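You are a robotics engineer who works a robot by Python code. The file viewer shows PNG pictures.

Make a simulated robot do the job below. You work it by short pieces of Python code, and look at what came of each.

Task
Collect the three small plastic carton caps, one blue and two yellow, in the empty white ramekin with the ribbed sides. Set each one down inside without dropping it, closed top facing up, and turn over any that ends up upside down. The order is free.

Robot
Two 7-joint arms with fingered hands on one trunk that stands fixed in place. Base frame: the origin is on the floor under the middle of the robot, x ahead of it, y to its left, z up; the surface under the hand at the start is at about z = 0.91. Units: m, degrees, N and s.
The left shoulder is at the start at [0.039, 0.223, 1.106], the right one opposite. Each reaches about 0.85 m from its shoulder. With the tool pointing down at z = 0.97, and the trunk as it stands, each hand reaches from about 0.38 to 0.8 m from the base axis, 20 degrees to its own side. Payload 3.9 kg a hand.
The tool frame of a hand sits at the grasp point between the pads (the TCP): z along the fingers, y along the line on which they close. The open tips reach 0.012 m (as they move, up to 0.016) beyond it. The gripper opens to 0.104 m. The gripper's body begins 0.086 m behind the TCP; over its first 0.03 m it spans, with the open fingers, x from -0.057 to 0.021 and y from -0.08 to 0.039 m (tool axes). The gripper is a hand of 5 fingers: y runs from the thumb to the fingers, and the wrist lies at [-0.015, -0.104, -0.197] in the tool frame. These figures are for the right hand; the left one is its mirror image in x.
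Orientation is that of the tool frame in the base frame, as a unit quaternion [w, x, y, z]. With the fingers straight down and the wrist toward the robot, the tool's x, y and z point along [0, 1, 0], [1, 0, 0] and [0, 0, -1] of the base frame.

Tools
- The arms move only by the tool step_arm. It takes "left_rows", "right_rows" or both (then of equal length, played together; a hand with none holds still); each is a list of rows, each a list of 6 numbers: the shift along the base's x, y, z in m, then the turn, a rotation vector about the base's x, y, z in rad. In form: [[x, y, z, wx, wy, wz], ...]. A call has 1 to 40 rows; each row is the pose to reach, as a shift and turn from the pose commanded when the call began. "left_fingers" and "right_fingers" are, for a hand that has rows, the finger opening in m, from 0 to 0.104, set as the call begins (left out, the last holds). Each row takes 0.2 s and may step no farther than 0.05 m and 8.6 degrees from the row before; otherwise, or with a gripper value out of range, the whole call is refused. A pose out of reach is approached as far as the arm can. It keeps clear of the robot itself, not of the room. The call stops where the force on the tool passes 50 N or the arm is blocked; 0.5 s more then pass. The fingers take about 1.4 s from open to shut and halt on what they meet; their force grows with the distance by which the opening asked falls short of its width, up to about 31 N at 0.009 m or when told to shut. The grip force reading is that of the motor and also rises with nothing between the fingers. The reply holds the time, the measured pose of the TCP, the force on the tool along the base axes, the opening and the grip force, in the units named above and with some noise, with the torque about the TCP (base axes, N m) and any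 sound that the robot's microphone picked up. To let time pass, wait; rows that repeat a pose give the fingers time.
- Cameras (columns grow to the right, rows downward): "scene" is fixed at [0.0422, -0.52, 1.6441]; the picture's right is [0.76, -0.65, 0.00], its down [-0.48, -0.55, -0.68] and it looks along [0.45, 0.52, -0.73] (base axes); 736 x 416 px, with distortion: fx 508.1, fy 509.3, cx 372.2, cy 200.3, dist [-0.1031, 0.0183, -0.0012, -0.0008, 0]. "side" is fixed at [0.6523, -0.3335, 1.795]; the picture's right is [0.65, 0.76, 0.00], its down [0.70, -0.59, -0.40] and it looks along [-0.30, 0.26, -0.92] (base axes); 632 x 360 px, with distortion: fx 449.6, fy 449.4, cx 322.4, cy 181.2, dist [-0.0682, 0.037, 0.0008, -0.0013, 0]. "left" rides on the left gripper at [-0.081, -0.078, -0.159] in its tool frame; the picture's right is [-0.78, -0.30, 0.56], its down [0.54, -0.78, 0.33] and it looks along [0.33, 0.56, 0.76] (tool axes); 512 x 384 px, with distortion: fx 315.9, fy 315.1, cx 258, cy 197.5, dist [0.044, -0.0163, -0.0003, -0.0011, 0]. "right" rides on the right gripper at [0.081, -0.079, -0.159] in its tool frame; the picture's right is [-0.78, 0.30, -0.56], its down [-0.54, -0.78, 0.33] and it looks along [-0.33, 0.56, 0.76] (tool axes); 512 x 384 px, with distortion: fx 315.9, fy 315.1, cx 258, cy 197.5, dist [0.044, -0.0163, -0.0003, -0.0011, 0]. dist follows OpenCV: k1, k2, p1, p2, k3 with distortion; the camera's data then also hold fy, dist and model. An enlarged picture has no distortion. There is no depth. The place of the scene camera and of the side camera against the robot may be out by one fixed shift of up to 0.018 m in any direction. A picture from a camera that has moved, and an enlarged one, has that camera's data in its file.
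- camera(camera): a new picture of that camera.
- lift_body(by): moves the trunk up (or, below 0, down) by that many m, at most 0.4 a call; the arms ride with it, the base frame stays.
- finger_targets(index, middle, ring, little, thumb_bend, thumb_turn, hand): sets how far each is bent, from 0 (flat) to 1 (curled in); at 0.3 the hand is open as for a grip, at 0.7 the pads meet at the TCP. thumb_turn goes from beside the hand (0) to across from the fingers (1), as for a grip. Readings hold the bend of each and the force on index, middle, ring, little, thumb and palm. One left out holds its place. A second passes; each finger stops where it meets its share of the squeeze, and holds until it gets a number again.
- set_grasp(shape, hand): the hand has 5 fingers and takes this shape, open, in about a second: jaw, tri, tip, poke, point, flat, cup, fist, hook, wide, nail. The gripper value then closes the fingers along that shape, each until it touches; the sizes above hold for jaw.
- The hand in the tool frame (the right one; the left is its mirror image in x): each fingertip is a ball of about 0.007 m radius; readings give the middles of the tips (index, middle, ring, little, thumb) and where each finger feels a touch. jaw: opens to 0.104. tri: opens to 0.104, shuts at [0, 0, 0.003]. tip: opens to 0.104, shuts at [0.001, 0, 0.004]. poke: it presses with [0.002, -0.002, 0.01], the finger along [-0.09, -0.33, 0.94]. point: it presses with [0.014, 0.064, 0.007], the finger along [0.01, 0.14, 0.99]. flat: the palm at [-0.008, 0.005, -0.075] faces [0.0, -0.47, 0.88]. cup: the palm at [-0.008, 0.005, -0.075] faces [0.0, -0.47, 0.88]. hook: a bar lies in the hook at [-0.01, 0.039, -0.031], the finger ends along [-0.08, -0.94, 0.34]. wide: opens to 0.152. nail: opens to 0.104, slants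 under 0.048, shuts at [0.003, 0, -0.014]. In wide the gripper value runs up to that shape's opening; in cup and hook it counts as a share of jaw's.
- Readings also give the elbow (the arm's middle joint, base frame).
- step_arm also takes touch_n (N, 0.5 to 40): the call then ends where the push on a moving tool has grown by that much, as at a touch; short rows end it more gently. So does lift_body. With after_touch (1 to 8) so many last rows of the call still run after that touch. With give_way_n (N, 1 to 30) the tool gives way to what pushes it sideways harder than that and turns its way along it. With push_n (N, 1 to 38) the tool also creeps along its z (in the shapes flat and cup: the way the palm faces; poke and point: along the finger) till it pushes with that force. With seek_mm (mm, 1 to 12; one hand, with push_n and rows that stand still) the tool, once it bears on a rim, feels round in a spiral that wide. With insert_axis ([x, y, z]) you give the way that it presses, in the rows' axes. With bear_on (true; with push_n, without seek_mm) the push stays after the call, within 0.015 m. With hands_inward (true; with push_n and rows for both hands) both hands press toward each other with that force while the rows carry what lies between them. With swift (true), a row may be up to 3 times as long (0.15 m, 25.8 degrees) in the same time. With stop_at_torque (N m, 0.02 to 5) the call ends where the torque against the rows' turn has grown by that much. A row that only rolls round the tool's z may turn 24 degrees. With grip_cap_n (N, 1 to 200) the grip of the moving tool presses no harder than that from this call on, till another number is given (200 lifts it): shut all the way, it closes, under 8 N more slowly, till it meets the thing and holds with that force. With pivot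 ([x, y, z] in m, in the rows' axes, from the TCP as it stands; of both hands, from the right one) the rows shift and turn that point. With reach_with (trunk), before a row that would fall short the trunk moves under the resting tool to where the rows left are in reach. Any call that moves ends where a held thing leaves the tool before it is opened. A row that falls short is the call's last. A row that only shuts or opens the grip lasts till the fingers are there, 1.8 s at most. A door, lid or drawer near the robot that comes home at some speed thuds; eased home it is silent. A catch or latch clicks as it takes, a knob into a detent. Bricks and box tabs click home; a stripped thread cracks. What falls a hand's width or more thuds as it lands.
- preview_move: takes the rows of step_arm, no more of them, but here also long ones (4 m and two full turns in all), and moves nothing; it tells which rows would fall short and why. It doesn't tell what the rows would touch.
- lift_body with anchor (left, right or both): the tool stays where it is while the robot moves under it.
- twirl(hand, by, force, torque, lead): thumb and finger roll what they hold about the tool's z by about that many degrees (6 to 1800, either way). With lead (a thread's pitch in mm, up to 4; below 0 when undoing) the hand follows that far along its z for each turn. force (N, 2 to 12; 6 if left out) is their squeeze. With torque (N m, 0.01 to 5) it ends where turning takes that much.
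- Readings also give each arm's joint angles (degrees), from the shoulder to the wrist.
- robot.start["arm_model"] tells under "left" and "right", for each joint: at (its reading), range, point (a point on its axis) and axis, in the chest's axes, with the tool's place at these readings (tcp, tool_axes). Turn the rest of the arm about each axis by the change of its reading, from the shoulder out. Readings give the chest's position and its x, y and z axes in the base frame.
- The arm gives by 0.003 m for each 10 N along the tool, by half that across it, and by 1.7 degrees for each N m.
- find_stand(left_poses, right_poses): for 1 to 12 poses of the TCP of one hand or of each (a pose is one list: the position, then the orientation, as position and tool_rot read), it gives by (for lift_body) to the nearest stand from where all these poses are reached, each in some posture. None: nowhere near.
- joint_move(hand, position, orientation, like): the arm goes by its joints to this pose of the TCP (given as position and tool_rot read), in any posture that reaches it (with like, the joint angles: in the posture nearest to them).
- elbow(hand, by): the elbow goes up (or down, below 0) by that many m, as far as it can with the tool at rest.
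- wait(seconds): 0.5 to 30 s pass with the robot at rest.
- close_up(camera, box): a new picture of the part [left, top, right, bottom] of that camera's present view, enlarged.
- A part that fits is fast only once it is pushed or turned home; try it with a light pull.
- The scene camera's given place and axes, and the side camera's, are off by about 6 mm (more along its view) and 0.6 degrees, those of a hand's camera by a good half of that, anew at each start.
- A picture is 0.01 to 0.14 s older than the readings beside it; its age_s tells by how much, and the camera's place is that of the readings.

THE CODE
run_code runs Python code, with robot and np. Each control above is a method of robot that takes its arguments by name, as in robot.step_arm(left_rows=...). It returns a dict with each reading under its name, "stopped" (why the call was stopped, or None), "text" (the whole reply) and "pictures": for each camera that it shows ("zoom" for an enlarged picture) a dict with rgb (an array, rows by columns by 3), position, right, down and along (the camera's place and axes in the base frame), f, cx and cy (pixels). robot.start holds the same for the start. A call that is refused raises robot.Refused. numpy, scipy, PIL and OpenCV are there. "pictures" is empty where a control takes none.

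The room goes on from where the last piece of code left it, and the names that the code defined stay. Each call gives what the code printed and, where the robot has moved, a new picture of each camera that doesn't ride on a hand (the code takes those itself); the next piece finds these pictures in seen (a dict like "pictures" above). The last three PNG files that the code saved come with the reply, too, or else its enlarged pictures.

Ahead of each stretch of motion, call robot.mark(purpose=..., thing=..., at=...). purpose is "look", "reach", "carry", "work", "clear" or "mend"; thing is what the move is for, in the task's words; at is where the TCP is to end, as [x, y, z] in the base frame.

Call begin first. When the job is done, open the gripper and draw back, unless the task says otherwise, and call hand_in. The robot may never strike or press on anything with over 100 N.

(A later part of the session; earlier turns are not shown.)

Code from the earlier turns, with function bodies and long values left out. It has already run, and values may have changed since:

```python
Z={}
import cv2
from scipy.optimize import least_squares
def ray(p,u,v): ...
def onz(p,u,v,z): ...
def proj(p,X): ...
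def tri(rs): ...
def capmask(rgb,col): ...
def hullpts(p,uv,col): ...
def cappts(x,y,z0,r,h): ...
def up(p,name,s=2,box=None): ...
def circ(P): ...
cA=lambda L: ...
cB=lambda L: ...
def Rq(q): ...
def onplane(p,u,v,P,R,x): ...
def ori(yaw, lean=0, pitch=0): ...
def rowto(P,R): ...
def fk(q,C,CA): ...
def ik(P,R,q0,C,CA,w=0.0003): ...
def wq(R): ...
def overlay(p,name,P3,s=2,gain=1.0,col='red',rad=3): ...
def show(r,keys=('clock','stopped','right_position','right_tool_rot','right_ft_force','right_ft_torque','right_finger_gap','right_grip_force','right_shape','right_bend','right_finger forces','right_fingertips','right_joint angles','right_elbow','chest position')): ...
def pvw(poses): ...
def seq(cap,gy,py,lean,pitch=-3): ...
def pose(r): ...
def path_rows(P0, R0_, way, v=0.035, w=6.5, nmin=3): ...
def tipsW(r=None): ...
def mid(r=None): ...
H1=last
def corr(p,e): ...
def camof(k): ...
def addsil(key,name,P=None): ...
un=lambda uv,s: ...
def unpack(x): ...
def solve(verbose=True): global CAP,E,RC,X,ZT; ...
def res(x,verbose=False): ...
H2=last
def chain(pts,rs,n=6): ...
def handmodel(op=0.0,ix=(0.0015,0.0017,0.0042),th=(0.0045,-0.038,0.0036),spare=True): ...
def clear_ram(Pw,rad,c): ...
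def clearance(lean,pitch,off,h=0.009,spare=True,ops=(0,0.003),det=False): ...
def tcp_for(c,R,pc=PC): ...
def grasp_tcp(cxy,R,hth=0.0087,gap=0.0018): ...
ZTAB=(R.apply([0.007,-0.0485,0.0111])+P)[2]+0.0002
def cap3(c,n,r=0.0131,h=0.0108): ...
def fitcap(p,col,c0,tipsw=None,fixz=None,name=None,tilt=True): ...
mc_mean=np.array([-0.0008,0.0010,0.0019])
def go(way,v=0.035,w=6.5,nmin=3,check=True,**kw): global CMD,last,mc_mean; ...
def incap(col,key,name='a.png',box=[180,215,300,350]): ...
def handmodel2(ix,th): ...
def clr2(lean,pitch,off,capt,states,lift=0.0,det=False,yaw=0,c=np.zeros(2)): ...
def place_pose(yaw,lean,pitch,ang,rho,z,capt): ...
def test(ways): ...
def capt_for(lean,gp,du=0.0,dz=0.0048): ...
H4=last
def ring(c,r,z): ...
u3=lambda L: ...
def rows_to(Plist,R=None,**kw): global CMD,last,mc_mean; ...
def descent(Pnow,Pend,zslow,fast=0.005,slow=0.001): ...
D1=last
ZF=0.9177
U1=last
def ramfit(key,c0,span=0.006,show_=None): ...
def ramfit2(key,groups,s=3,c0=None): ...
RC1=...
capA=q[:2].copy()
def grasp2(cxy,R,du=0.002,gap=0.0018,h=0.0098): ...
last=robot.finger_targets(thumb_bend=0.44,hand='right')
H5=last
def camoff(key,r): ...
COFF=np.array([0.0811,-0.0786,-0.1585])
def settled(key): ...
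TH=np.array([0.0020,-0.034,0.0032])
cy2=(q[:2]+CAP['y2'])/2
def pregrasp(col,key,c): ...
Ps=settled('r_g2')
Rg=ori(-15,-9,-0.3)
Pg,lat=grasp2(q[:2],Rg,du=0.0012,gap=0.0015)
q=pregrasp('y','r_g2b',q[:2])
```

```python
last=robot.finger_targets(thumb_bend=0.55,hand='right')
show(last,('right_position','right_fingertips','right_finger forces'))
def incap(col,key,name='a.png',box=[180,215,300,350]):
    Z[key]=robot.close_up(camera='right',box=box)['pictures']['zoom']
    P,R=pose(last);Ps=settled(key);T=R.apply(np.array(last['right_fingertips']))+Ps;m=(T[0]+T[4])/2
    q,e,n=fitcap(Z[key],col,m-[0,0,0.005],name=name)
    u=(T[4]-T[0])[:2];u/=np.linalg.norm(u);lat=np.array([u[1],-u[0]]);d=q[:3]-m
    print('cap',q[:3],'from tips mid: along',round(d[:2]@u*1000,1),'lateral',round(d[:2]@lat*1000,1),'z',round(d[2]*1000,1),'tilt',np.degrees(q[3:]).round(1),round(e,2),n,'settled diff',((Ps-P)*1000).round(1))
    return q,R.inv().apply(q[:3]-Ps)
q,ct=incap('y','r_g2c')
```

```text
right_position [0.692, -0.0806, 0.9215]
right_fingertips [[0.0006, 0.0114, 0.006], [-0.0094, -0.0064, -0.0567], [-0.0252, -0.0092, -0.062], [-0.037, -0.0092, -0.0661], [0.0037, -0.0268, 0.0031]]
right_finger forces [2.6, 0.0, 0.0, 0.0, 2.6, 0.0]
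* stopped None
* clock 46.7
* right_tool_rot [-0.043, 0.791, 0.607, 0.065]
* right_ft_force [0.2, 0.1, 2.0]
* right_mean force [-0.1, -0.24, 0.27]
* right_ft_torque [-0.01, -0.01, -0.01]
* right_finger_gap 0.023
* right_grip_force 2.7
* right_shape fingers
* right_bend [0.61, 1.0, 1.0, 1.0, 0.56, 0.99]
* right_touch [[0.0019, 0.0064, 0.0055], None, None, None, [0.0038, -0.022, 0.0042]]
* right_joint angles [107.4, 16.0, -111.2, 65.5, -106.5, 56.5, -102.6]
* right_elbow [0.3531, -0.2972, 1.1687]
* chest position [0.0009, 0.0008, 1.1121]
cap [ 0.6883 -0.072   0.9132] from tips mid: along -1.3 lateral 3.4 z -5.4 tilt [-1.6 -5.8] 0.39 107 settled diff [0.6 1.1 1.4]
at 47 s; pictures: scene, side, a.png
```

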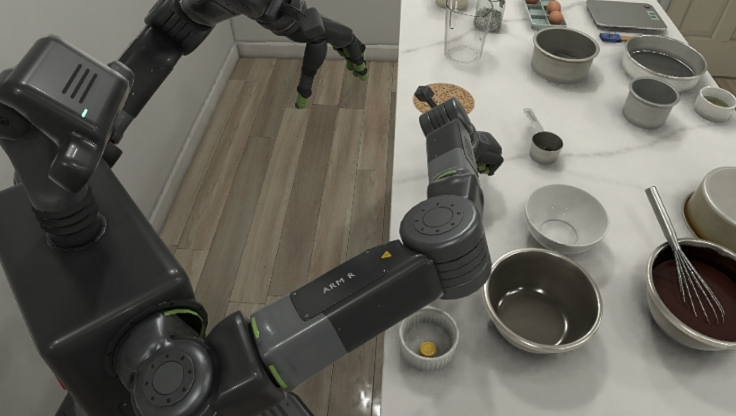

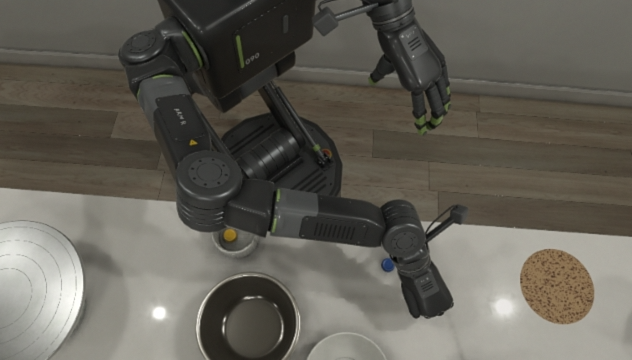

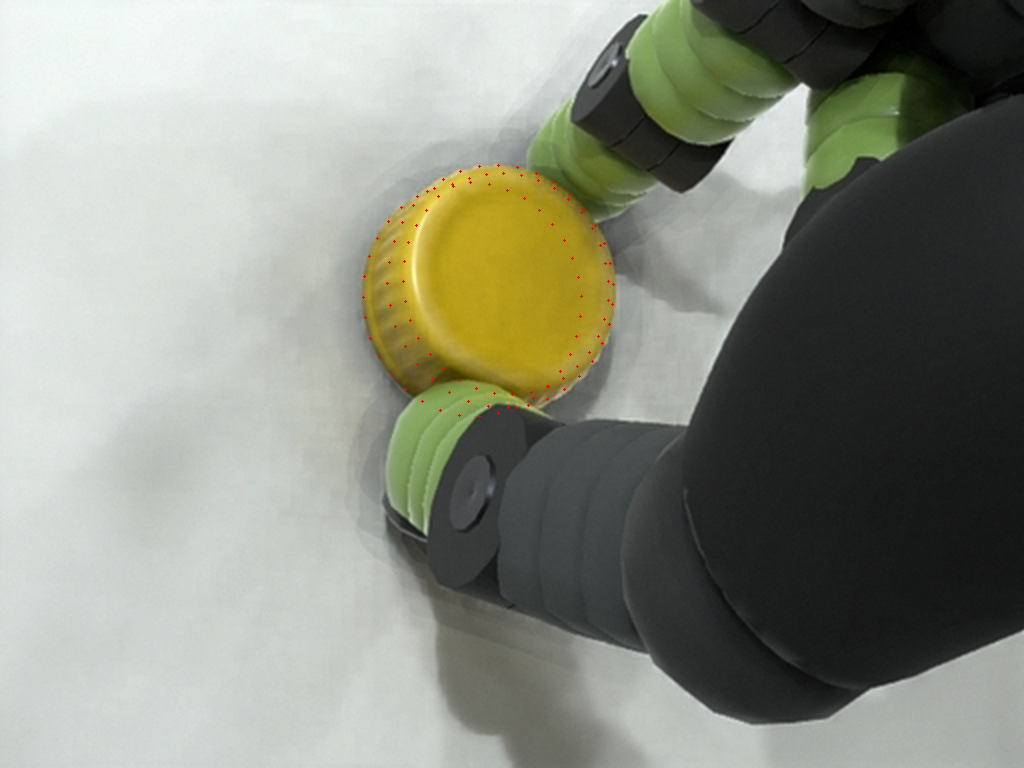

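```python
P,R=pose(last);t_=np.array(last['right_fingertips']);m_=(t_[0]+t_[4])/2
CAPB=m_+ori(0,-9,-0.3).inv().apply([0.0005,0.003,-0.0048]);print(CAPB,ct)
STB=[(tuple(t_[0]),tuple(t_[4])),((0.002,0.007,0.005),(0.004,-0.036,0.0036))]
for pt in [-1,-3,-5]:
  lift=(-pt-1)*0.0004
  for u in [0.013,0.015,0.017]:
    b=max((clr2(-9,pt,[v,u],CAPB,STB,lift),v) for v in np.arange(0.003,0.0131,0.0005));print(pt,u,round(b[1],4),clr2(-9,pt,[b[1],u],CAPB,STB,lift,det=True))
print('entry, held only')
for lift in [0.003,0.006,0.009]:
  for u in [0.016,0.018,0.020,0.022]:
    print(lift,u,[(round(v*1000),round(clr2(-9,-3,[v,u],CAPB,STB[:1],lift)*1000,1)) for v in [0.0,0.002,0.004,0.006,0.008]])
def vu(yaw,c):
    a=np.radians(yaw);d=np.array(c)-RC1;return np.array([d@[np.cos(a),np.sin(a)],d@[-np.sin(a),np.cos(a)]])
def xy(yaw,v,u):
    a=np.radians(yaw);return RC1+v*np.array([np.cos(a),np.sin(a)])+u*np.array([-np.sin(a),np.cos(a)])
for yaw in [-90,-95,-100,-105]:
    Rp=ori(yaw,-9,-3);hov=(tcp_for([*xy(yaw,0.005,0.019),0.973],Rp,CAPB),Rp);dn=(tcp_for([*xy(yaw,0.009,0.015),0.922],Rp,CAPB),Rp)
    way=[(P+[0,0,0.02],R),(np.array([0.63,-0.115,0.99]),ori(-25,-9,-1)),(np.array([0.47,-0.235,1.005]),ori(yaw*0.78,-9,-2.5)),(hov[0]+[0.012,0.007,0.012],ori(yaw+2,-9,-3)),hov]
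    print(yaw,'A at',vu(yaw,capA)*1000,test([way,[dn],[hov]]))
```

```text
[ 0.0044 -0.0072  0.0098] [ 0.0046 -0.0062  0.0105]
-1 0.013 0.0075 {'ix': 2.6, 'th': 0.2, 'm': 0.4, 'r': 0.4, 'l': 9.8, 'nail': 6.3, 'nailz': 2.4}
-1 0.015 0.0085 {'ix': 1.1, 'th': 0.5, 'm': 0.1, 'r': 0.5, 'l': 9.4, 'nail': 6.1, 'nailz': 2.4}
-1 0.017 0.009 {'ix': -0.0, 'th': 0.2, 'm': -0.1, 'r': 0.8, 'l': 9.1, 'nail': 5.4, 'nailz': 2.4}
-3 0.013 0.01 {'ix': 1.6, 'th': 1.5, 'm': 1.4, 'r': 1.7, 'l': 11.0, 'nail': 8.5, 'nailz': 2.1}
-3 0.015 0.01 {'ix': 1.1, 'th': 0.9, 'm': 1.5, 'r': 2.0, 'l': 10.5, 'nail': 7.4, 'nailz': 2.1}
-3 0.017 0.01 {'ix': 0.4, 'th': 0.1, 'm': 1.7, 'r': 2.4, 'l': 10.2, 'nail': 6.2, 'nailz': 2.1}
-5 0.013 0.011 {'ix': 1.3, 'th': 1.5, 'm': 3.1, 'r': 3.2, 'l': 12.0, 'nail': 9.4, 'nailz': 1.7}
-5 0.015 0.011 {'ix': 0.7, 'th': 0.9, 'm': 3.2, 'r': 3.5, 'l': 11.6, 'nail': 8.3, 'nailz': 1.7}
-5 0.017 0.011 {'ix': -0.0, 'th': 0.1, 'm': 3.3, 'r': 3.9, 'l': 11.3, 'nail': 7.0, 'nailz': 1.7}
entry, held only
0.003 0.016 [(0, np.float64(-3.2)), (2, np.float64(-1.3)), (4, np.float64(0.5)), (6, np.float64(2.3)), (8, np.float64(3.0))]
0.003 0.018 [(0, np.float64(-3.8)), (2, np.float64(-2.1)), (4, np.float64(-0.3)), (6, np.float64(1.5)), (8, np.float64(2.2))]
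0.003 0.02 [(0, np.float64(-4.6)), (2, np.float64(-2.9)), (4, np.float64(-1.2)), (6, np.float64(0.5)), (8, np.float64(1.2))]
0.003 0.022 [(0, np.float64(-5.4)), (2, np.float64(-3.8)), (4, np.float64(-2.1)), (6, np.float64(-0.5)), (8, np.float64(0.1))]
0.006 0.016 [(0, np.float64(-1.9)), (2, np.float64(-0.3)), (4, np.float64(1.4)), (6, np.float64(3.1)), (8, np.float64(3.2))]
0.006 0.018 [(0, np.float64(-2.5)), (2, np.float64(-0.9)), (4, np.float64(0.7)), (6, np.float64(2.3)), (8, np.float64(2.3))]
0.006 0.02 [(0, np.float64(-3.1)), (2, np.float64(-1.7)), (4, np.float64(-0.1)), (6, np.float64(1.5)), (8, np.float64(1.4))]
0.006 0.022 [(0, np.float64(-3.8)), (2, np.float64(-2.4)), (4, np.float64(-1.0)), (6, np.float64(0.5)), (8, np.float64(0.3))]
0.009 0.016 [(0, np.float64(-0.3)), (2, np.float64(1.4)), (4, np.float64(2.9)), (6, np.float64(4.4)), (8, np.float64(3.4))]
0.009 0.018 [(0, np.float64(-1.1)), (2, np.float64(0.6)), (4, np.float64(2.3)), (6, np.float64(3.7)), (8, np.float64(2.5))]
0.009 0.02 [(0, np.float64(-1.9)), (2, np.float64(-0.3)), (4, np.float64(1.4)), (6, np.float64(2.9)), (8, np.float64(1.5))]
0.009 0.022 [(0, np.float64(-2.8)), (2, np.float64(-1.2)), (4, np.float64(0.3)), (6, np.float64(1.9)), (8, np.float64(0.5))]
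-90 A at [ 9.7382 -8.7237] (22, 'every row is in reach')
-95 A at [10.4615 -7.8417] (23, 'every row is in reach')
-100 A at [11.1051 -6.9001] (24, 'every row is in reach')
-105 A at [11.6642 -5.906 ] (24, 'every row is in reach')
at 47 s; pictures: scene, side
```

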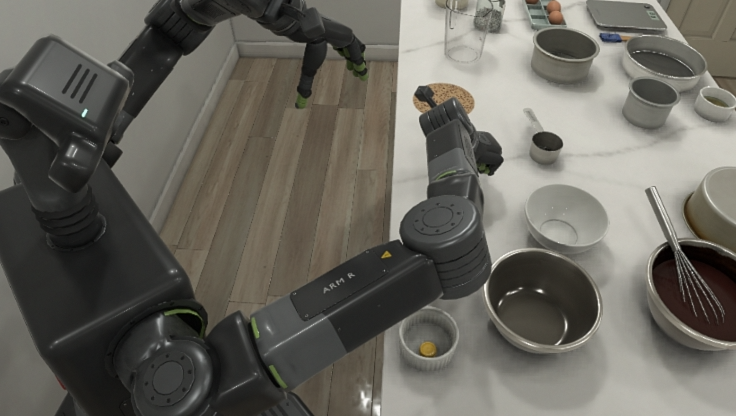

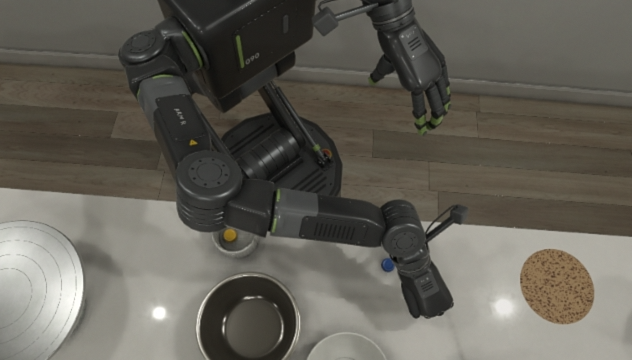

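```python
YB=-95;Rp=ori(YB,-9,-3)
hov=(tcp_for([*xy(YB,0.006,0.017),0.973],Rp,CAPB),Rp)
robot.mark(purpose='carry',thing='second yellow carton cap',at=[float(v) for v in tcp_for([*xy(YB,0.010,0.015),0.9235],Rp,CAPB)])
P,R=pose(last)
way=[(P+[0,0,0.018],R),(np.array([0.63,-0.115,0.99]),ori(-25,-9,-1)),(np.array([0.47,-0.235,1.005]),ori(YB*0.78,-9,-2.5)),(hov[0]+[0.012,0.007,0.012],ori(YB+2,-9,-3)),hov]
go(way,v=0.035,w=6.5)
show(last,('right_position','right_fingertips','right_finger forces'));H6=last
q,ct=incap('y','r_h6c',name='b.png');print(ct)
Z['r_h6']=robot.close_up(camera='right',box=[110,165,330,384])['pictures']['zoom']
overlay(corr(Z['r_h6'],E['right']),'a.png',np.vstack([ring(RC1,X[36],X[35]),ring(RC1,X[39],X[38]),cap3(np.array([*capA,ZF+0.0053]),[0,0])[::4]]),3,1.3,rad=2)
```

```text
rows 17 stopped None pos [ 0.3635 -0.3064  0.9811] err mm [ 0.4  0.4 -1.2] deg [ 0.2 -0.1 -0.3]
right_position [0.3635, -0.3064, 0.9811]
right_fingertips [[0.0006, 0.0114, 0.006], [-0.0094, -0.0064, -0.0567], [-0.0252, -0.0092, -0.062], [-0.037, -0.0092, -0.0661], [0.0039, -0.0272, 0.0041]]
right_finger forces [2.0, 0.0, 0.0, 0.0, 1.9, 0.0]
* stopped None
* clock 51.4
* right_tool_rot [0.028, 0.996, -0.044, 0.078]
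* right_ft_force [0.6, 0.8, 0.2]
* right_ft_torque [0.03, 0.01, 0.0]
* right_finger_gap 0.023
* right_grip_force 2.1
* right_shape fingers
* right_bend [0.62, 1.0, 1.0, 1.0, 0.56, 0.99]
* right_touch [[0.0015, 0.0045, 0.0047], None, None, None, [0.0046, -0.0199, 0.0049]]
* right_joint angles [138.8, 48.5, -124.7, 131.4, -86.1, 109.9, -11.0]
* right_elbow [0.2159, -0.4542, 1.2507]
* right joints allow a turn about the tool's z of [220.0, -30.0]
* chest position [0.001, -0.0004, 1.1088]
cap [ 0.3757 -0.2901  0.9912] from tips mid: along 10.2 lateral 7.3 z 15.4 tilt [ 13.9 -18.8] 1.34 111 settled diff [-0.4  0.2 -0.3]
[ 0.0127 -0.0167 -0.0093]
at 51 s; pictures: scene, side, b.png, a.png
```

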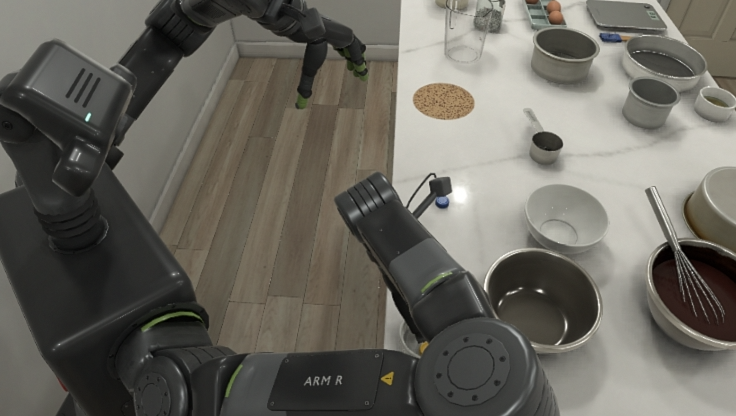

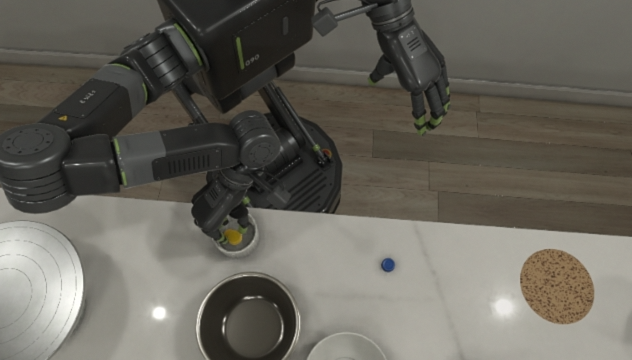

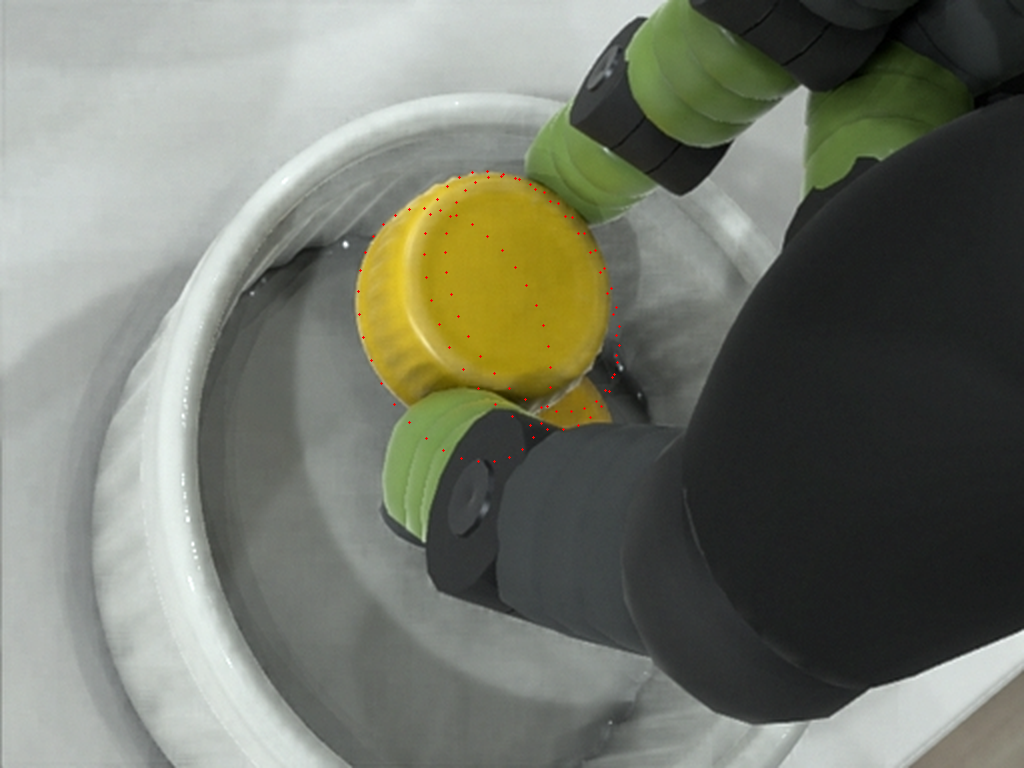

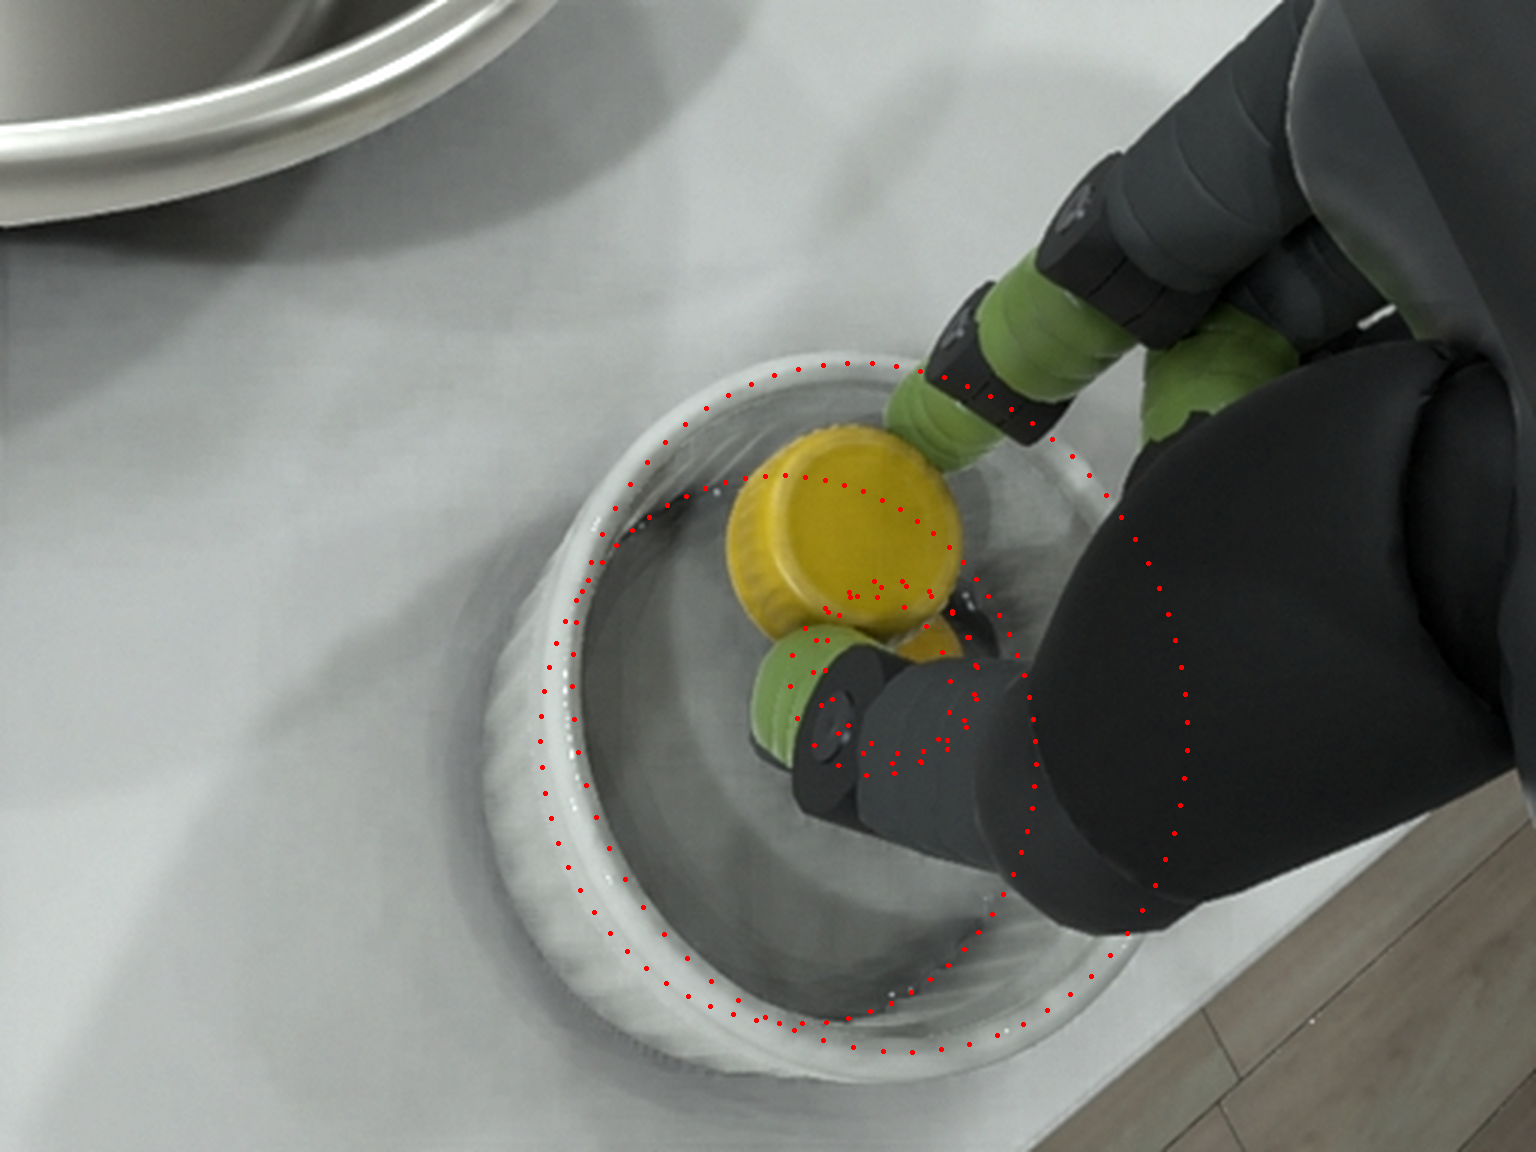

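```python
RC2=ramfit2('r_h6',{'in':[(582,680),(588,590),(620,510),(680,440),(760,395),(850,380),(590,780),(625,875),(690,955),(770,1005),(840,1023)],
 'out':[(830,352),(740,368),(660,420),(600,495),(565,570),(1080,452),(1115,495),(880,1082),(980,1066),(1070,1025),(1135,955)],
 'fl':[(620,540),(670,505),(730,482),(985,610),(1003,650),(900,995),(960,955),(995,910),(850,1018)],'bot':[(484,760),(495,660),(525,595),(495,860),(540,955),(620,1030),(720,1072)]},c0=RC1)
print('vs RC1',(RC2-RC1)*1000)
def fitpts(key,K,c0,s=2,name=None,fixz=None,tiltw=0.2):
    p=corr(Z[key],E[camof(key)]);K=[un(k,s) for k in K]
    def f(q):
        H=cv2.convexHull(proj(p,cap3(q[:3],q[3:5])).astype(np.float32))
        e=np.array([cv2.pointPolygonTest(H,(float(a),float(b)),True) for a,b in K])
        return np.r_[e,(q[2]-(c0[2] if fixz is None else fixz))/(0.0007 if fixz is None else 0.0001),q[3:5]/tiltw]
    r=least_squares(f,[*c0,0.001,0.001],x_scale=[.001,.001,.001,.05,.05],jac=lambda q:np.stack([(f(q+d)-f(q-d))/(2*d.sum()) for d in np.diag([1e-4]*3+[5e-3]*2)],1))
    if name: overlay(p,name,cap3(r.x[:3],r.x[3:5])[::2],2,1.4,rad=1)
    return r.x
P,R=pose(last);Ps=settled('r_h6c');c0=Ps+R.apply(CAPB)
q=fitpts('r_h6c',[(356,300),(362,255),(385,222),(420,197),(455,177),(495,172),(530,180),(570,208),(598,245),(611,300),(604,345),(585,375),(555,400),(362,340),(378,378),(405,405)],c0,name='a.png')
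print(q[:3],(q[:3]-c0)*1000,np.degrees(q[3:]))
RC1o=RC1.copy();RC1=RC2;capA=capA+(RC2-RC1o)
print('held at',vu(YB,q[:2])*1000,'A',vu(YB,capA)*1000)
Z['sd_h6']=robot.close_up(camera='side',box=[200,200,275,268])['pictures']['zoom'];overlay(corr(Z['sd_h6'],E['side']),'b.png',np.vstack([ring(RC1o,X[36],X[35]),cap3(q[:3],q[3:])[::4]]),2,1.4,rad=1)
```

```text
rms 0.56 shift from start [-0.1  3.4]
vs RC1 [1.5009 1.2735]
[ 0.3711 -0.2992  0.9724] [1.5527 0.8784 0.8222] [-4.8215 -1.2939]
held at [ 5.8612 17.1186] A [10.4615 -7.8417]
at 51 s; pictures: a.png, b.png
```

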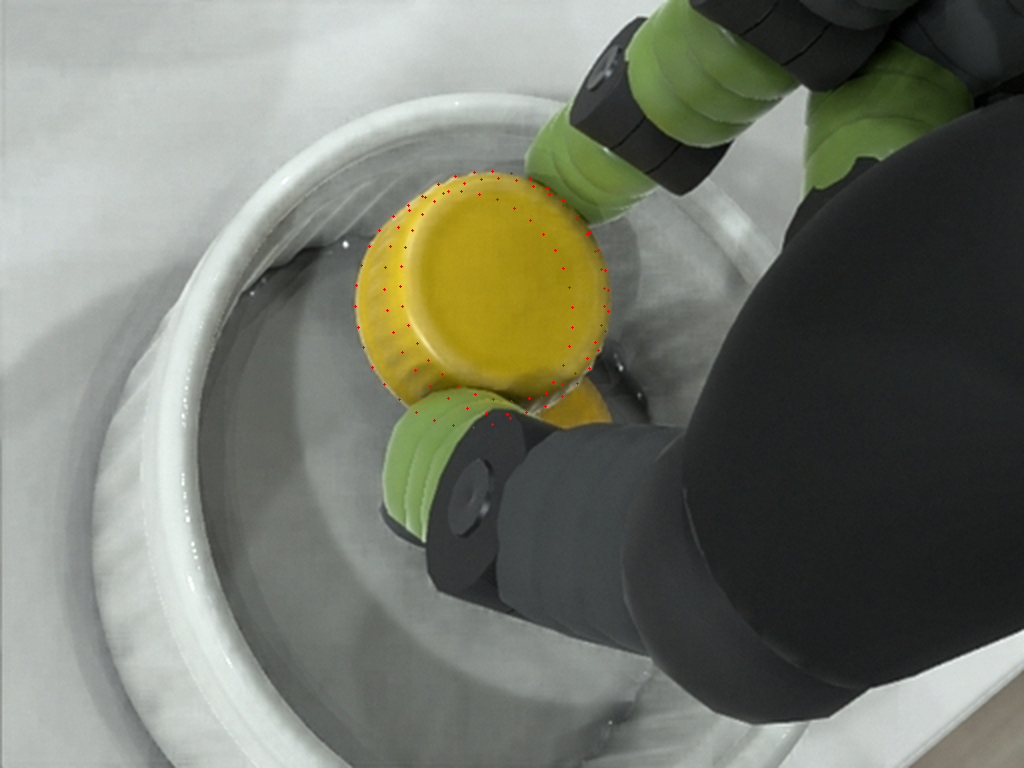

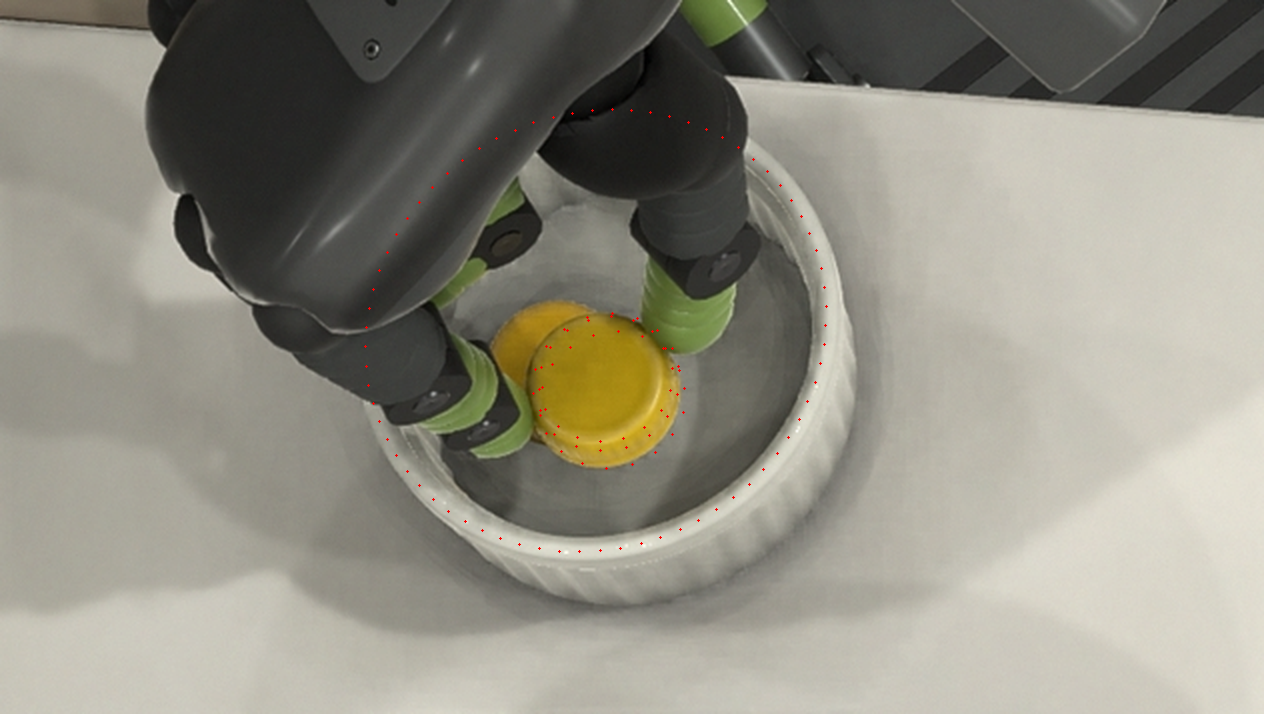

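```python
CAPB=R.inv().apply(q[:3]-Ps);CMD=Ps-mc_mean;Rp=pose(last)[1]
def at_(yaw,v,u,lift,capt,R): return tcp_for([*xy(yaw,v/1000,u/1000),ZF+0.0053+lift/1000],R,capt)
L=[at_(YB,v,u,l,CAPB,Rp) for v,u,l in [(6,17.3,46.5),(6,17.6,42),(6,18,37),(6,18.5,32),(6,19,27),(6,19.7,22),(6,20.3,17.5),(6,20.5,14),(6,20.5,11.5),(6,20.5,9.3),(6,20.3,7.3),(6,20,5.7),(6,19.7,4.7)]]
rows_to(L,touch_n=1.5)
show(last,('right_position','right_fingertips','right_finger forces'));D2=last
Z['r_d2']=robot.close_up(camera='right',box=[130,165,350,384])['pictures']['zoom']
Ps=settled('r_d2');P,R=pose(last);c=Ps+R.apply(CAPB);print('held',vu(YB,c[:2])*1000,'lift',(c[2]-ZF-0.0053)*1000)
overlay(corr(Z['r_d2'],E['right']),'a.png',np.vstack([ring(RC1,X[36],X[35]),cap3(np.array([*capA,ZF+0.0053]),[0,0])[::4]]),3,1.5,rad=2)
Z['sd_d2']=robot.close_up(camera='side',box=[200,200,275,268])['pictures']['zoom'];overlay(corr(Z['sd_d2'],E['side']),'b.png',ring(RC1o,X[36],X[35]),2,1.6,rad=1)
```

```text
rows 13 stopped None pos [ 0.3663 -0.3086  0.9374] to last row mm [ 0.7 -2.   1.2]
right_position [0.3663, -0.3086, 0.9374]
right_fingertips [[0.001, 0.0098, 0.0057], [-0.0094, -0.0064, -0.0567], [-0.0252, -0.0092, -0.062], [-0.037, -0.0092, -0.0661], [0.0039, -0.0272, 0.0041]]
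right_finger forces [2.5, 0.0, 0.1, 0.0, 2.0, 0.0]
* stopped None
* clock 54.4
* right_tool_rot [0.028, 0.996, -0.044, 0.078]
* right_ft_force [-0.1, -0.1, -0.2]
* right_ft_torque [0.01, -0.04, -0.01]
* right_finger_gap 0.023
* right_grip_force 2.2
* right_shape fingers
* right_bend [0.62, 1.0, 1.0, 1.0, 0.56, 0.99]
* right_touch [[0.0017, 0.0048, 0.0047], None, None, None, [0.005, -0.0205, 0.0052]]
* right_joint angles [132.4, 47.9, -127.3, 132.3, -92.1, 106.5, -7.1]
* right_elbow [0.2319, -0.4555, 1.233]
* right joints allow a turn about the tool's z of [220.0, -30.0]
* chest position [0.001, -0.0004, 1.1088]
held [ 7.1463 19.6402] lift 6.954668423263837
at 54 s; pictures: scene, side, a.png, b.png
```

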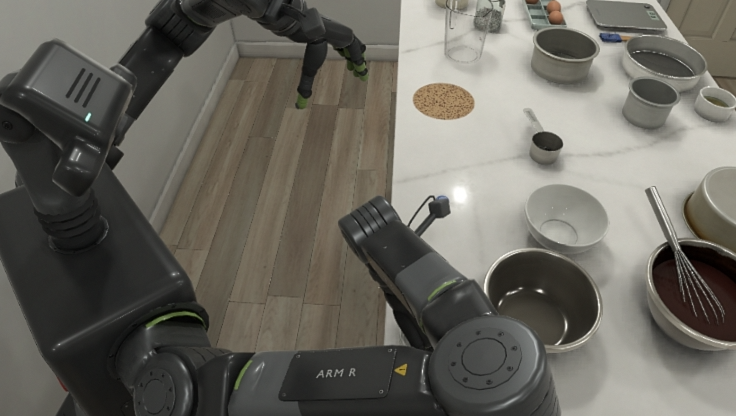

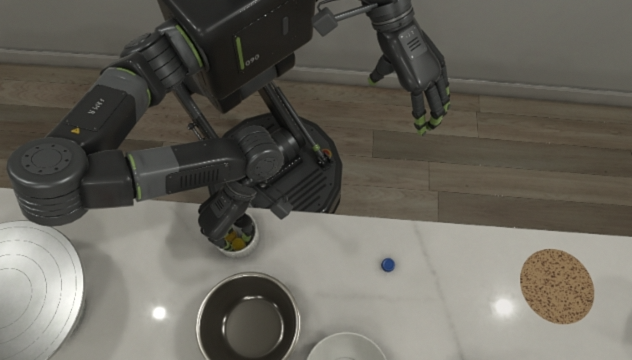

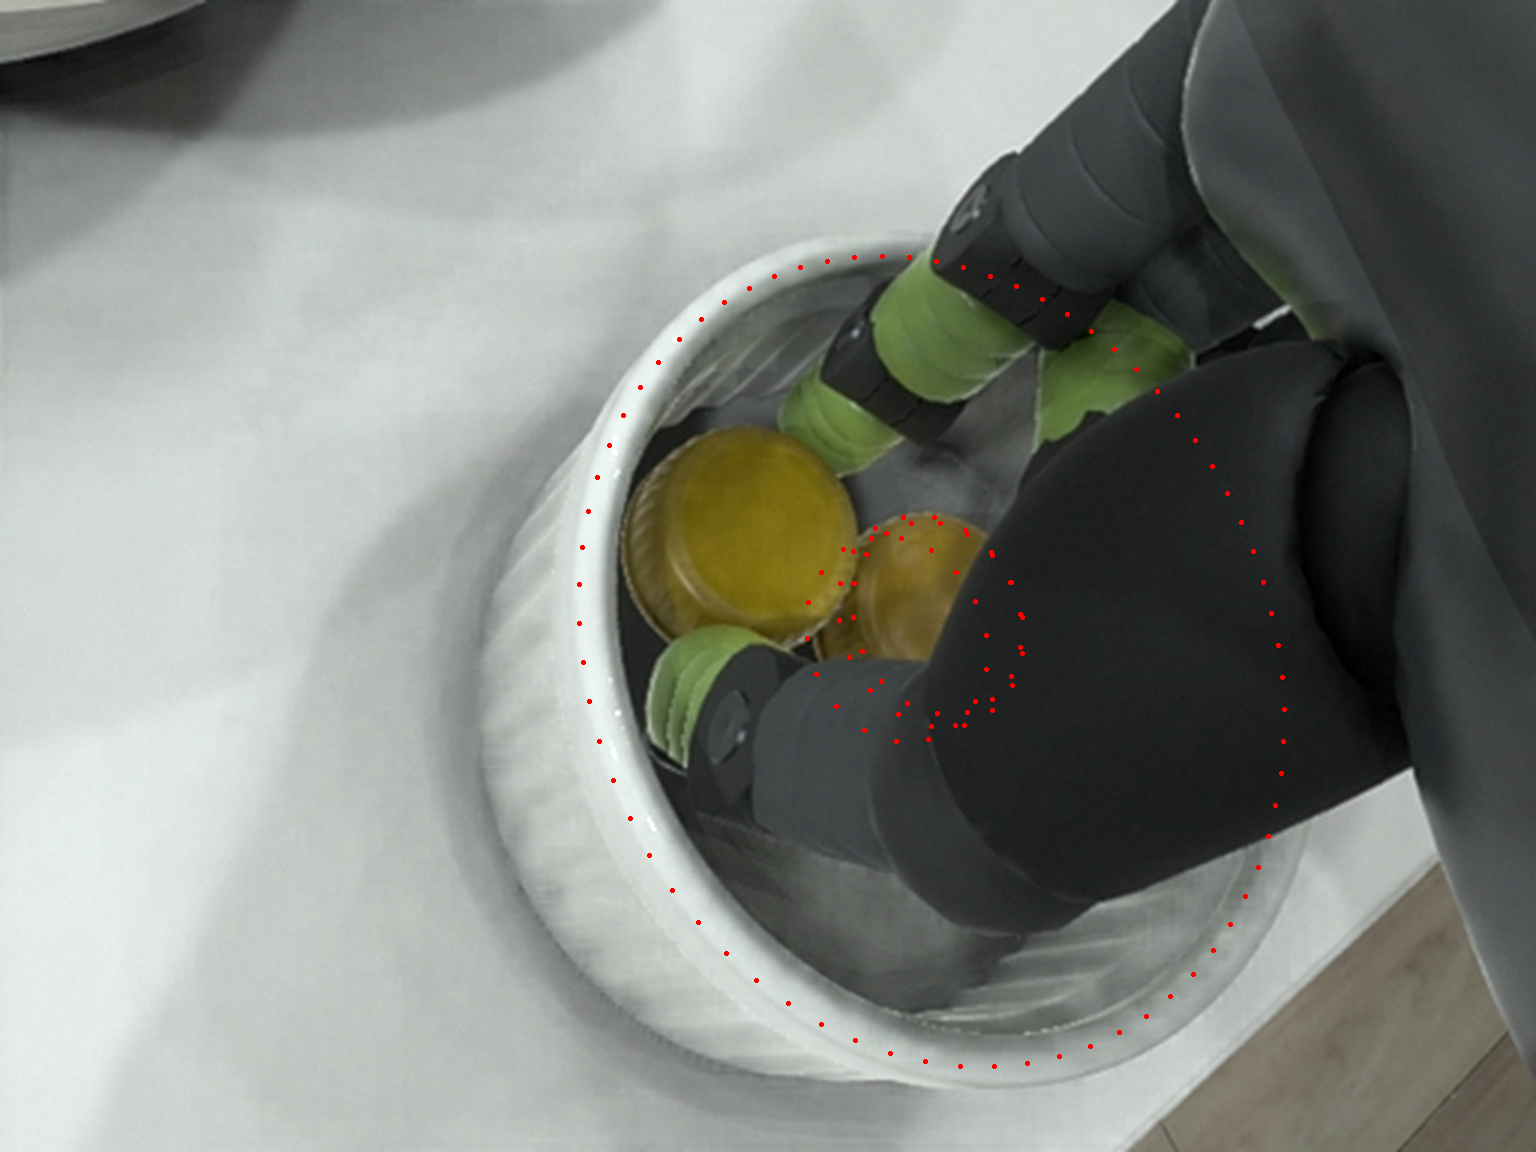

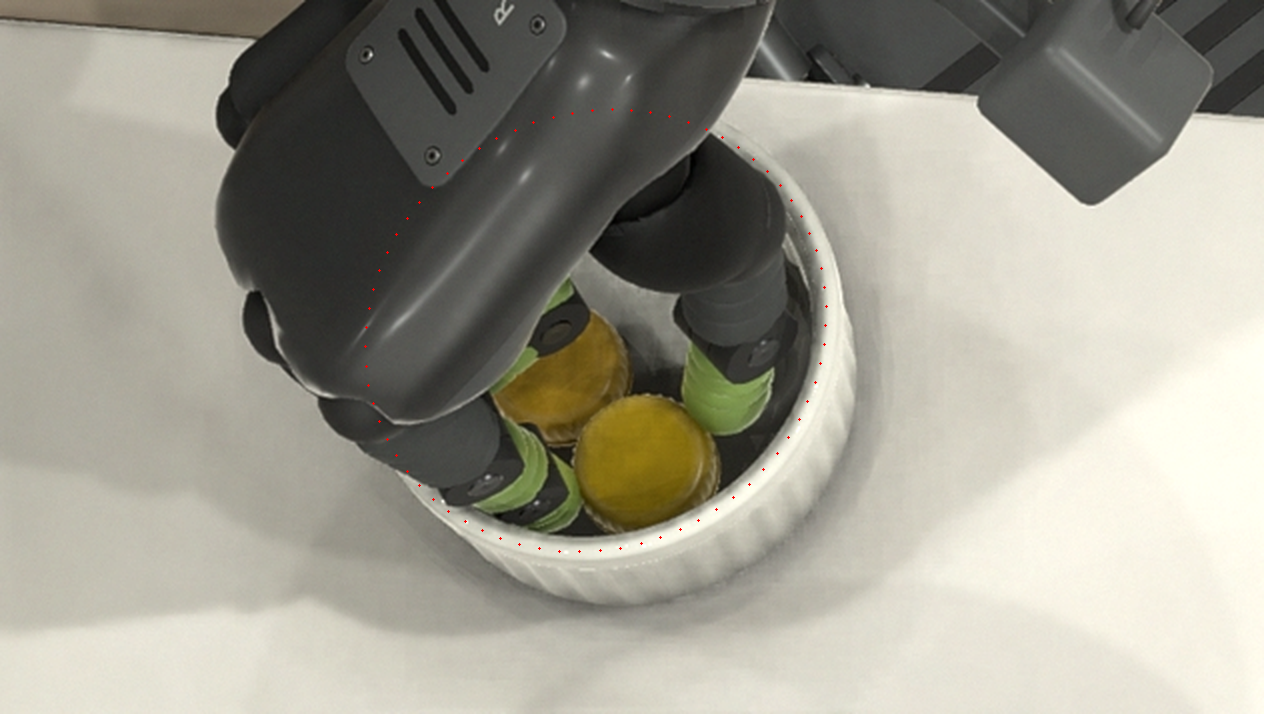

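```python
CMD=Ps-mc_mean
path=[(6.5,19,5.2),(6,17.5,3.8),(5.5,14.5,3.3),(5,11.5,3.3),(5,8.8,3.3),(5,7.8,3.3),(6,9.5,3.3),(7.5,12.5,3.2),(8.7,14.8,2.8),(9,15.3,2.1)]+[(9,15.3,l) for l in np.arange(1.4,-2.3,-0.6)]
L=[at_(YB,v,u,l,CAPB,Rp) for v,u,l in path]
L.append(L[-1]+[0,0,0.0006])
rows_to(L,touch_n=1.2,after_touch=1)
show(last,('right_position','right_fingertips','right_finger forces'));D2=last
Z['r_d2']=robot.close_up(camera='right',box=[130,165,350,384])['pictures']['zoom']
Ps=settled('r_d2');P,R=pose(last);c=Ps+R.apply(CAPB);print('held',vu(YB,c[:2])*1000,'lift',(c[2]-ZF-0.0053)*1000)
overlay(corr(Z['r_d2'],E['right']),'a.png',np.vstack([ring(RC1,X[36],X[35])]),3,1.5,rad=2)
Z['sd_d2']=robot.close_up(camera='side',box=[200,200,275,268])['pictures']['zoom'];overlay(corr(Z['sd_d2'],E['side']),'b.png',ring(RC1o,X[36],X[35]),2,1.6,rad=1)
```

```text
rows 18 stopped None pos [ 0.3565 -0.3048  0.9324] to last row mm [-4.5  4.4  2.5]
right_position [0.3565, -0.3048, 0.9324]
right_fingertips [[0.001, 0.0098, 0.0057], [-0.0094, -0.0064, -0.0567], [-0.0252, -0.0092, -0.062], [-0.037, -0.0092, -0.0661], [0.0041, -0.0286, 0.0034]]
right_finger forces [2.0, 0.0, 0.1, 0.0, 2.0, 0.0]
* stopped None
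* clock 57.0
* right_tool_rot [0.028, 0.996, -0.044, 0.078]
* right_ft_force [-0.8, 0.6, 0.0]
* right_ft_torque [0.0, 0.02, 0.02]
* right_finger_gap 0.0227
* right_grip_force 1.7
* right_shape fingers
* right_bend [0.63, 1.0, 1.0, 1.0, 0.55, 0.98]
* right_touch [[0.0029, 0.0051, 0.0046], None, None, None, [0.0058, -0.0223, 0.0045]]
* right_joint angles [132.5, 47.5, -128.1, 134.1, -91.7, 105.9, -4.9]
* right_elbow [0.2346, -0.4547, 1.2364]
* right joints allow a turn about the tool's z of [220.0, -20.0]
* a touch in row 7; it went on from row 18 
* chest position [-0.0005, -0.0017, 1.1089]
held [6.8013 8.6684] lift 3.1546684232640336
at 57 s; pictures: scene, side, a.png, b.png
```

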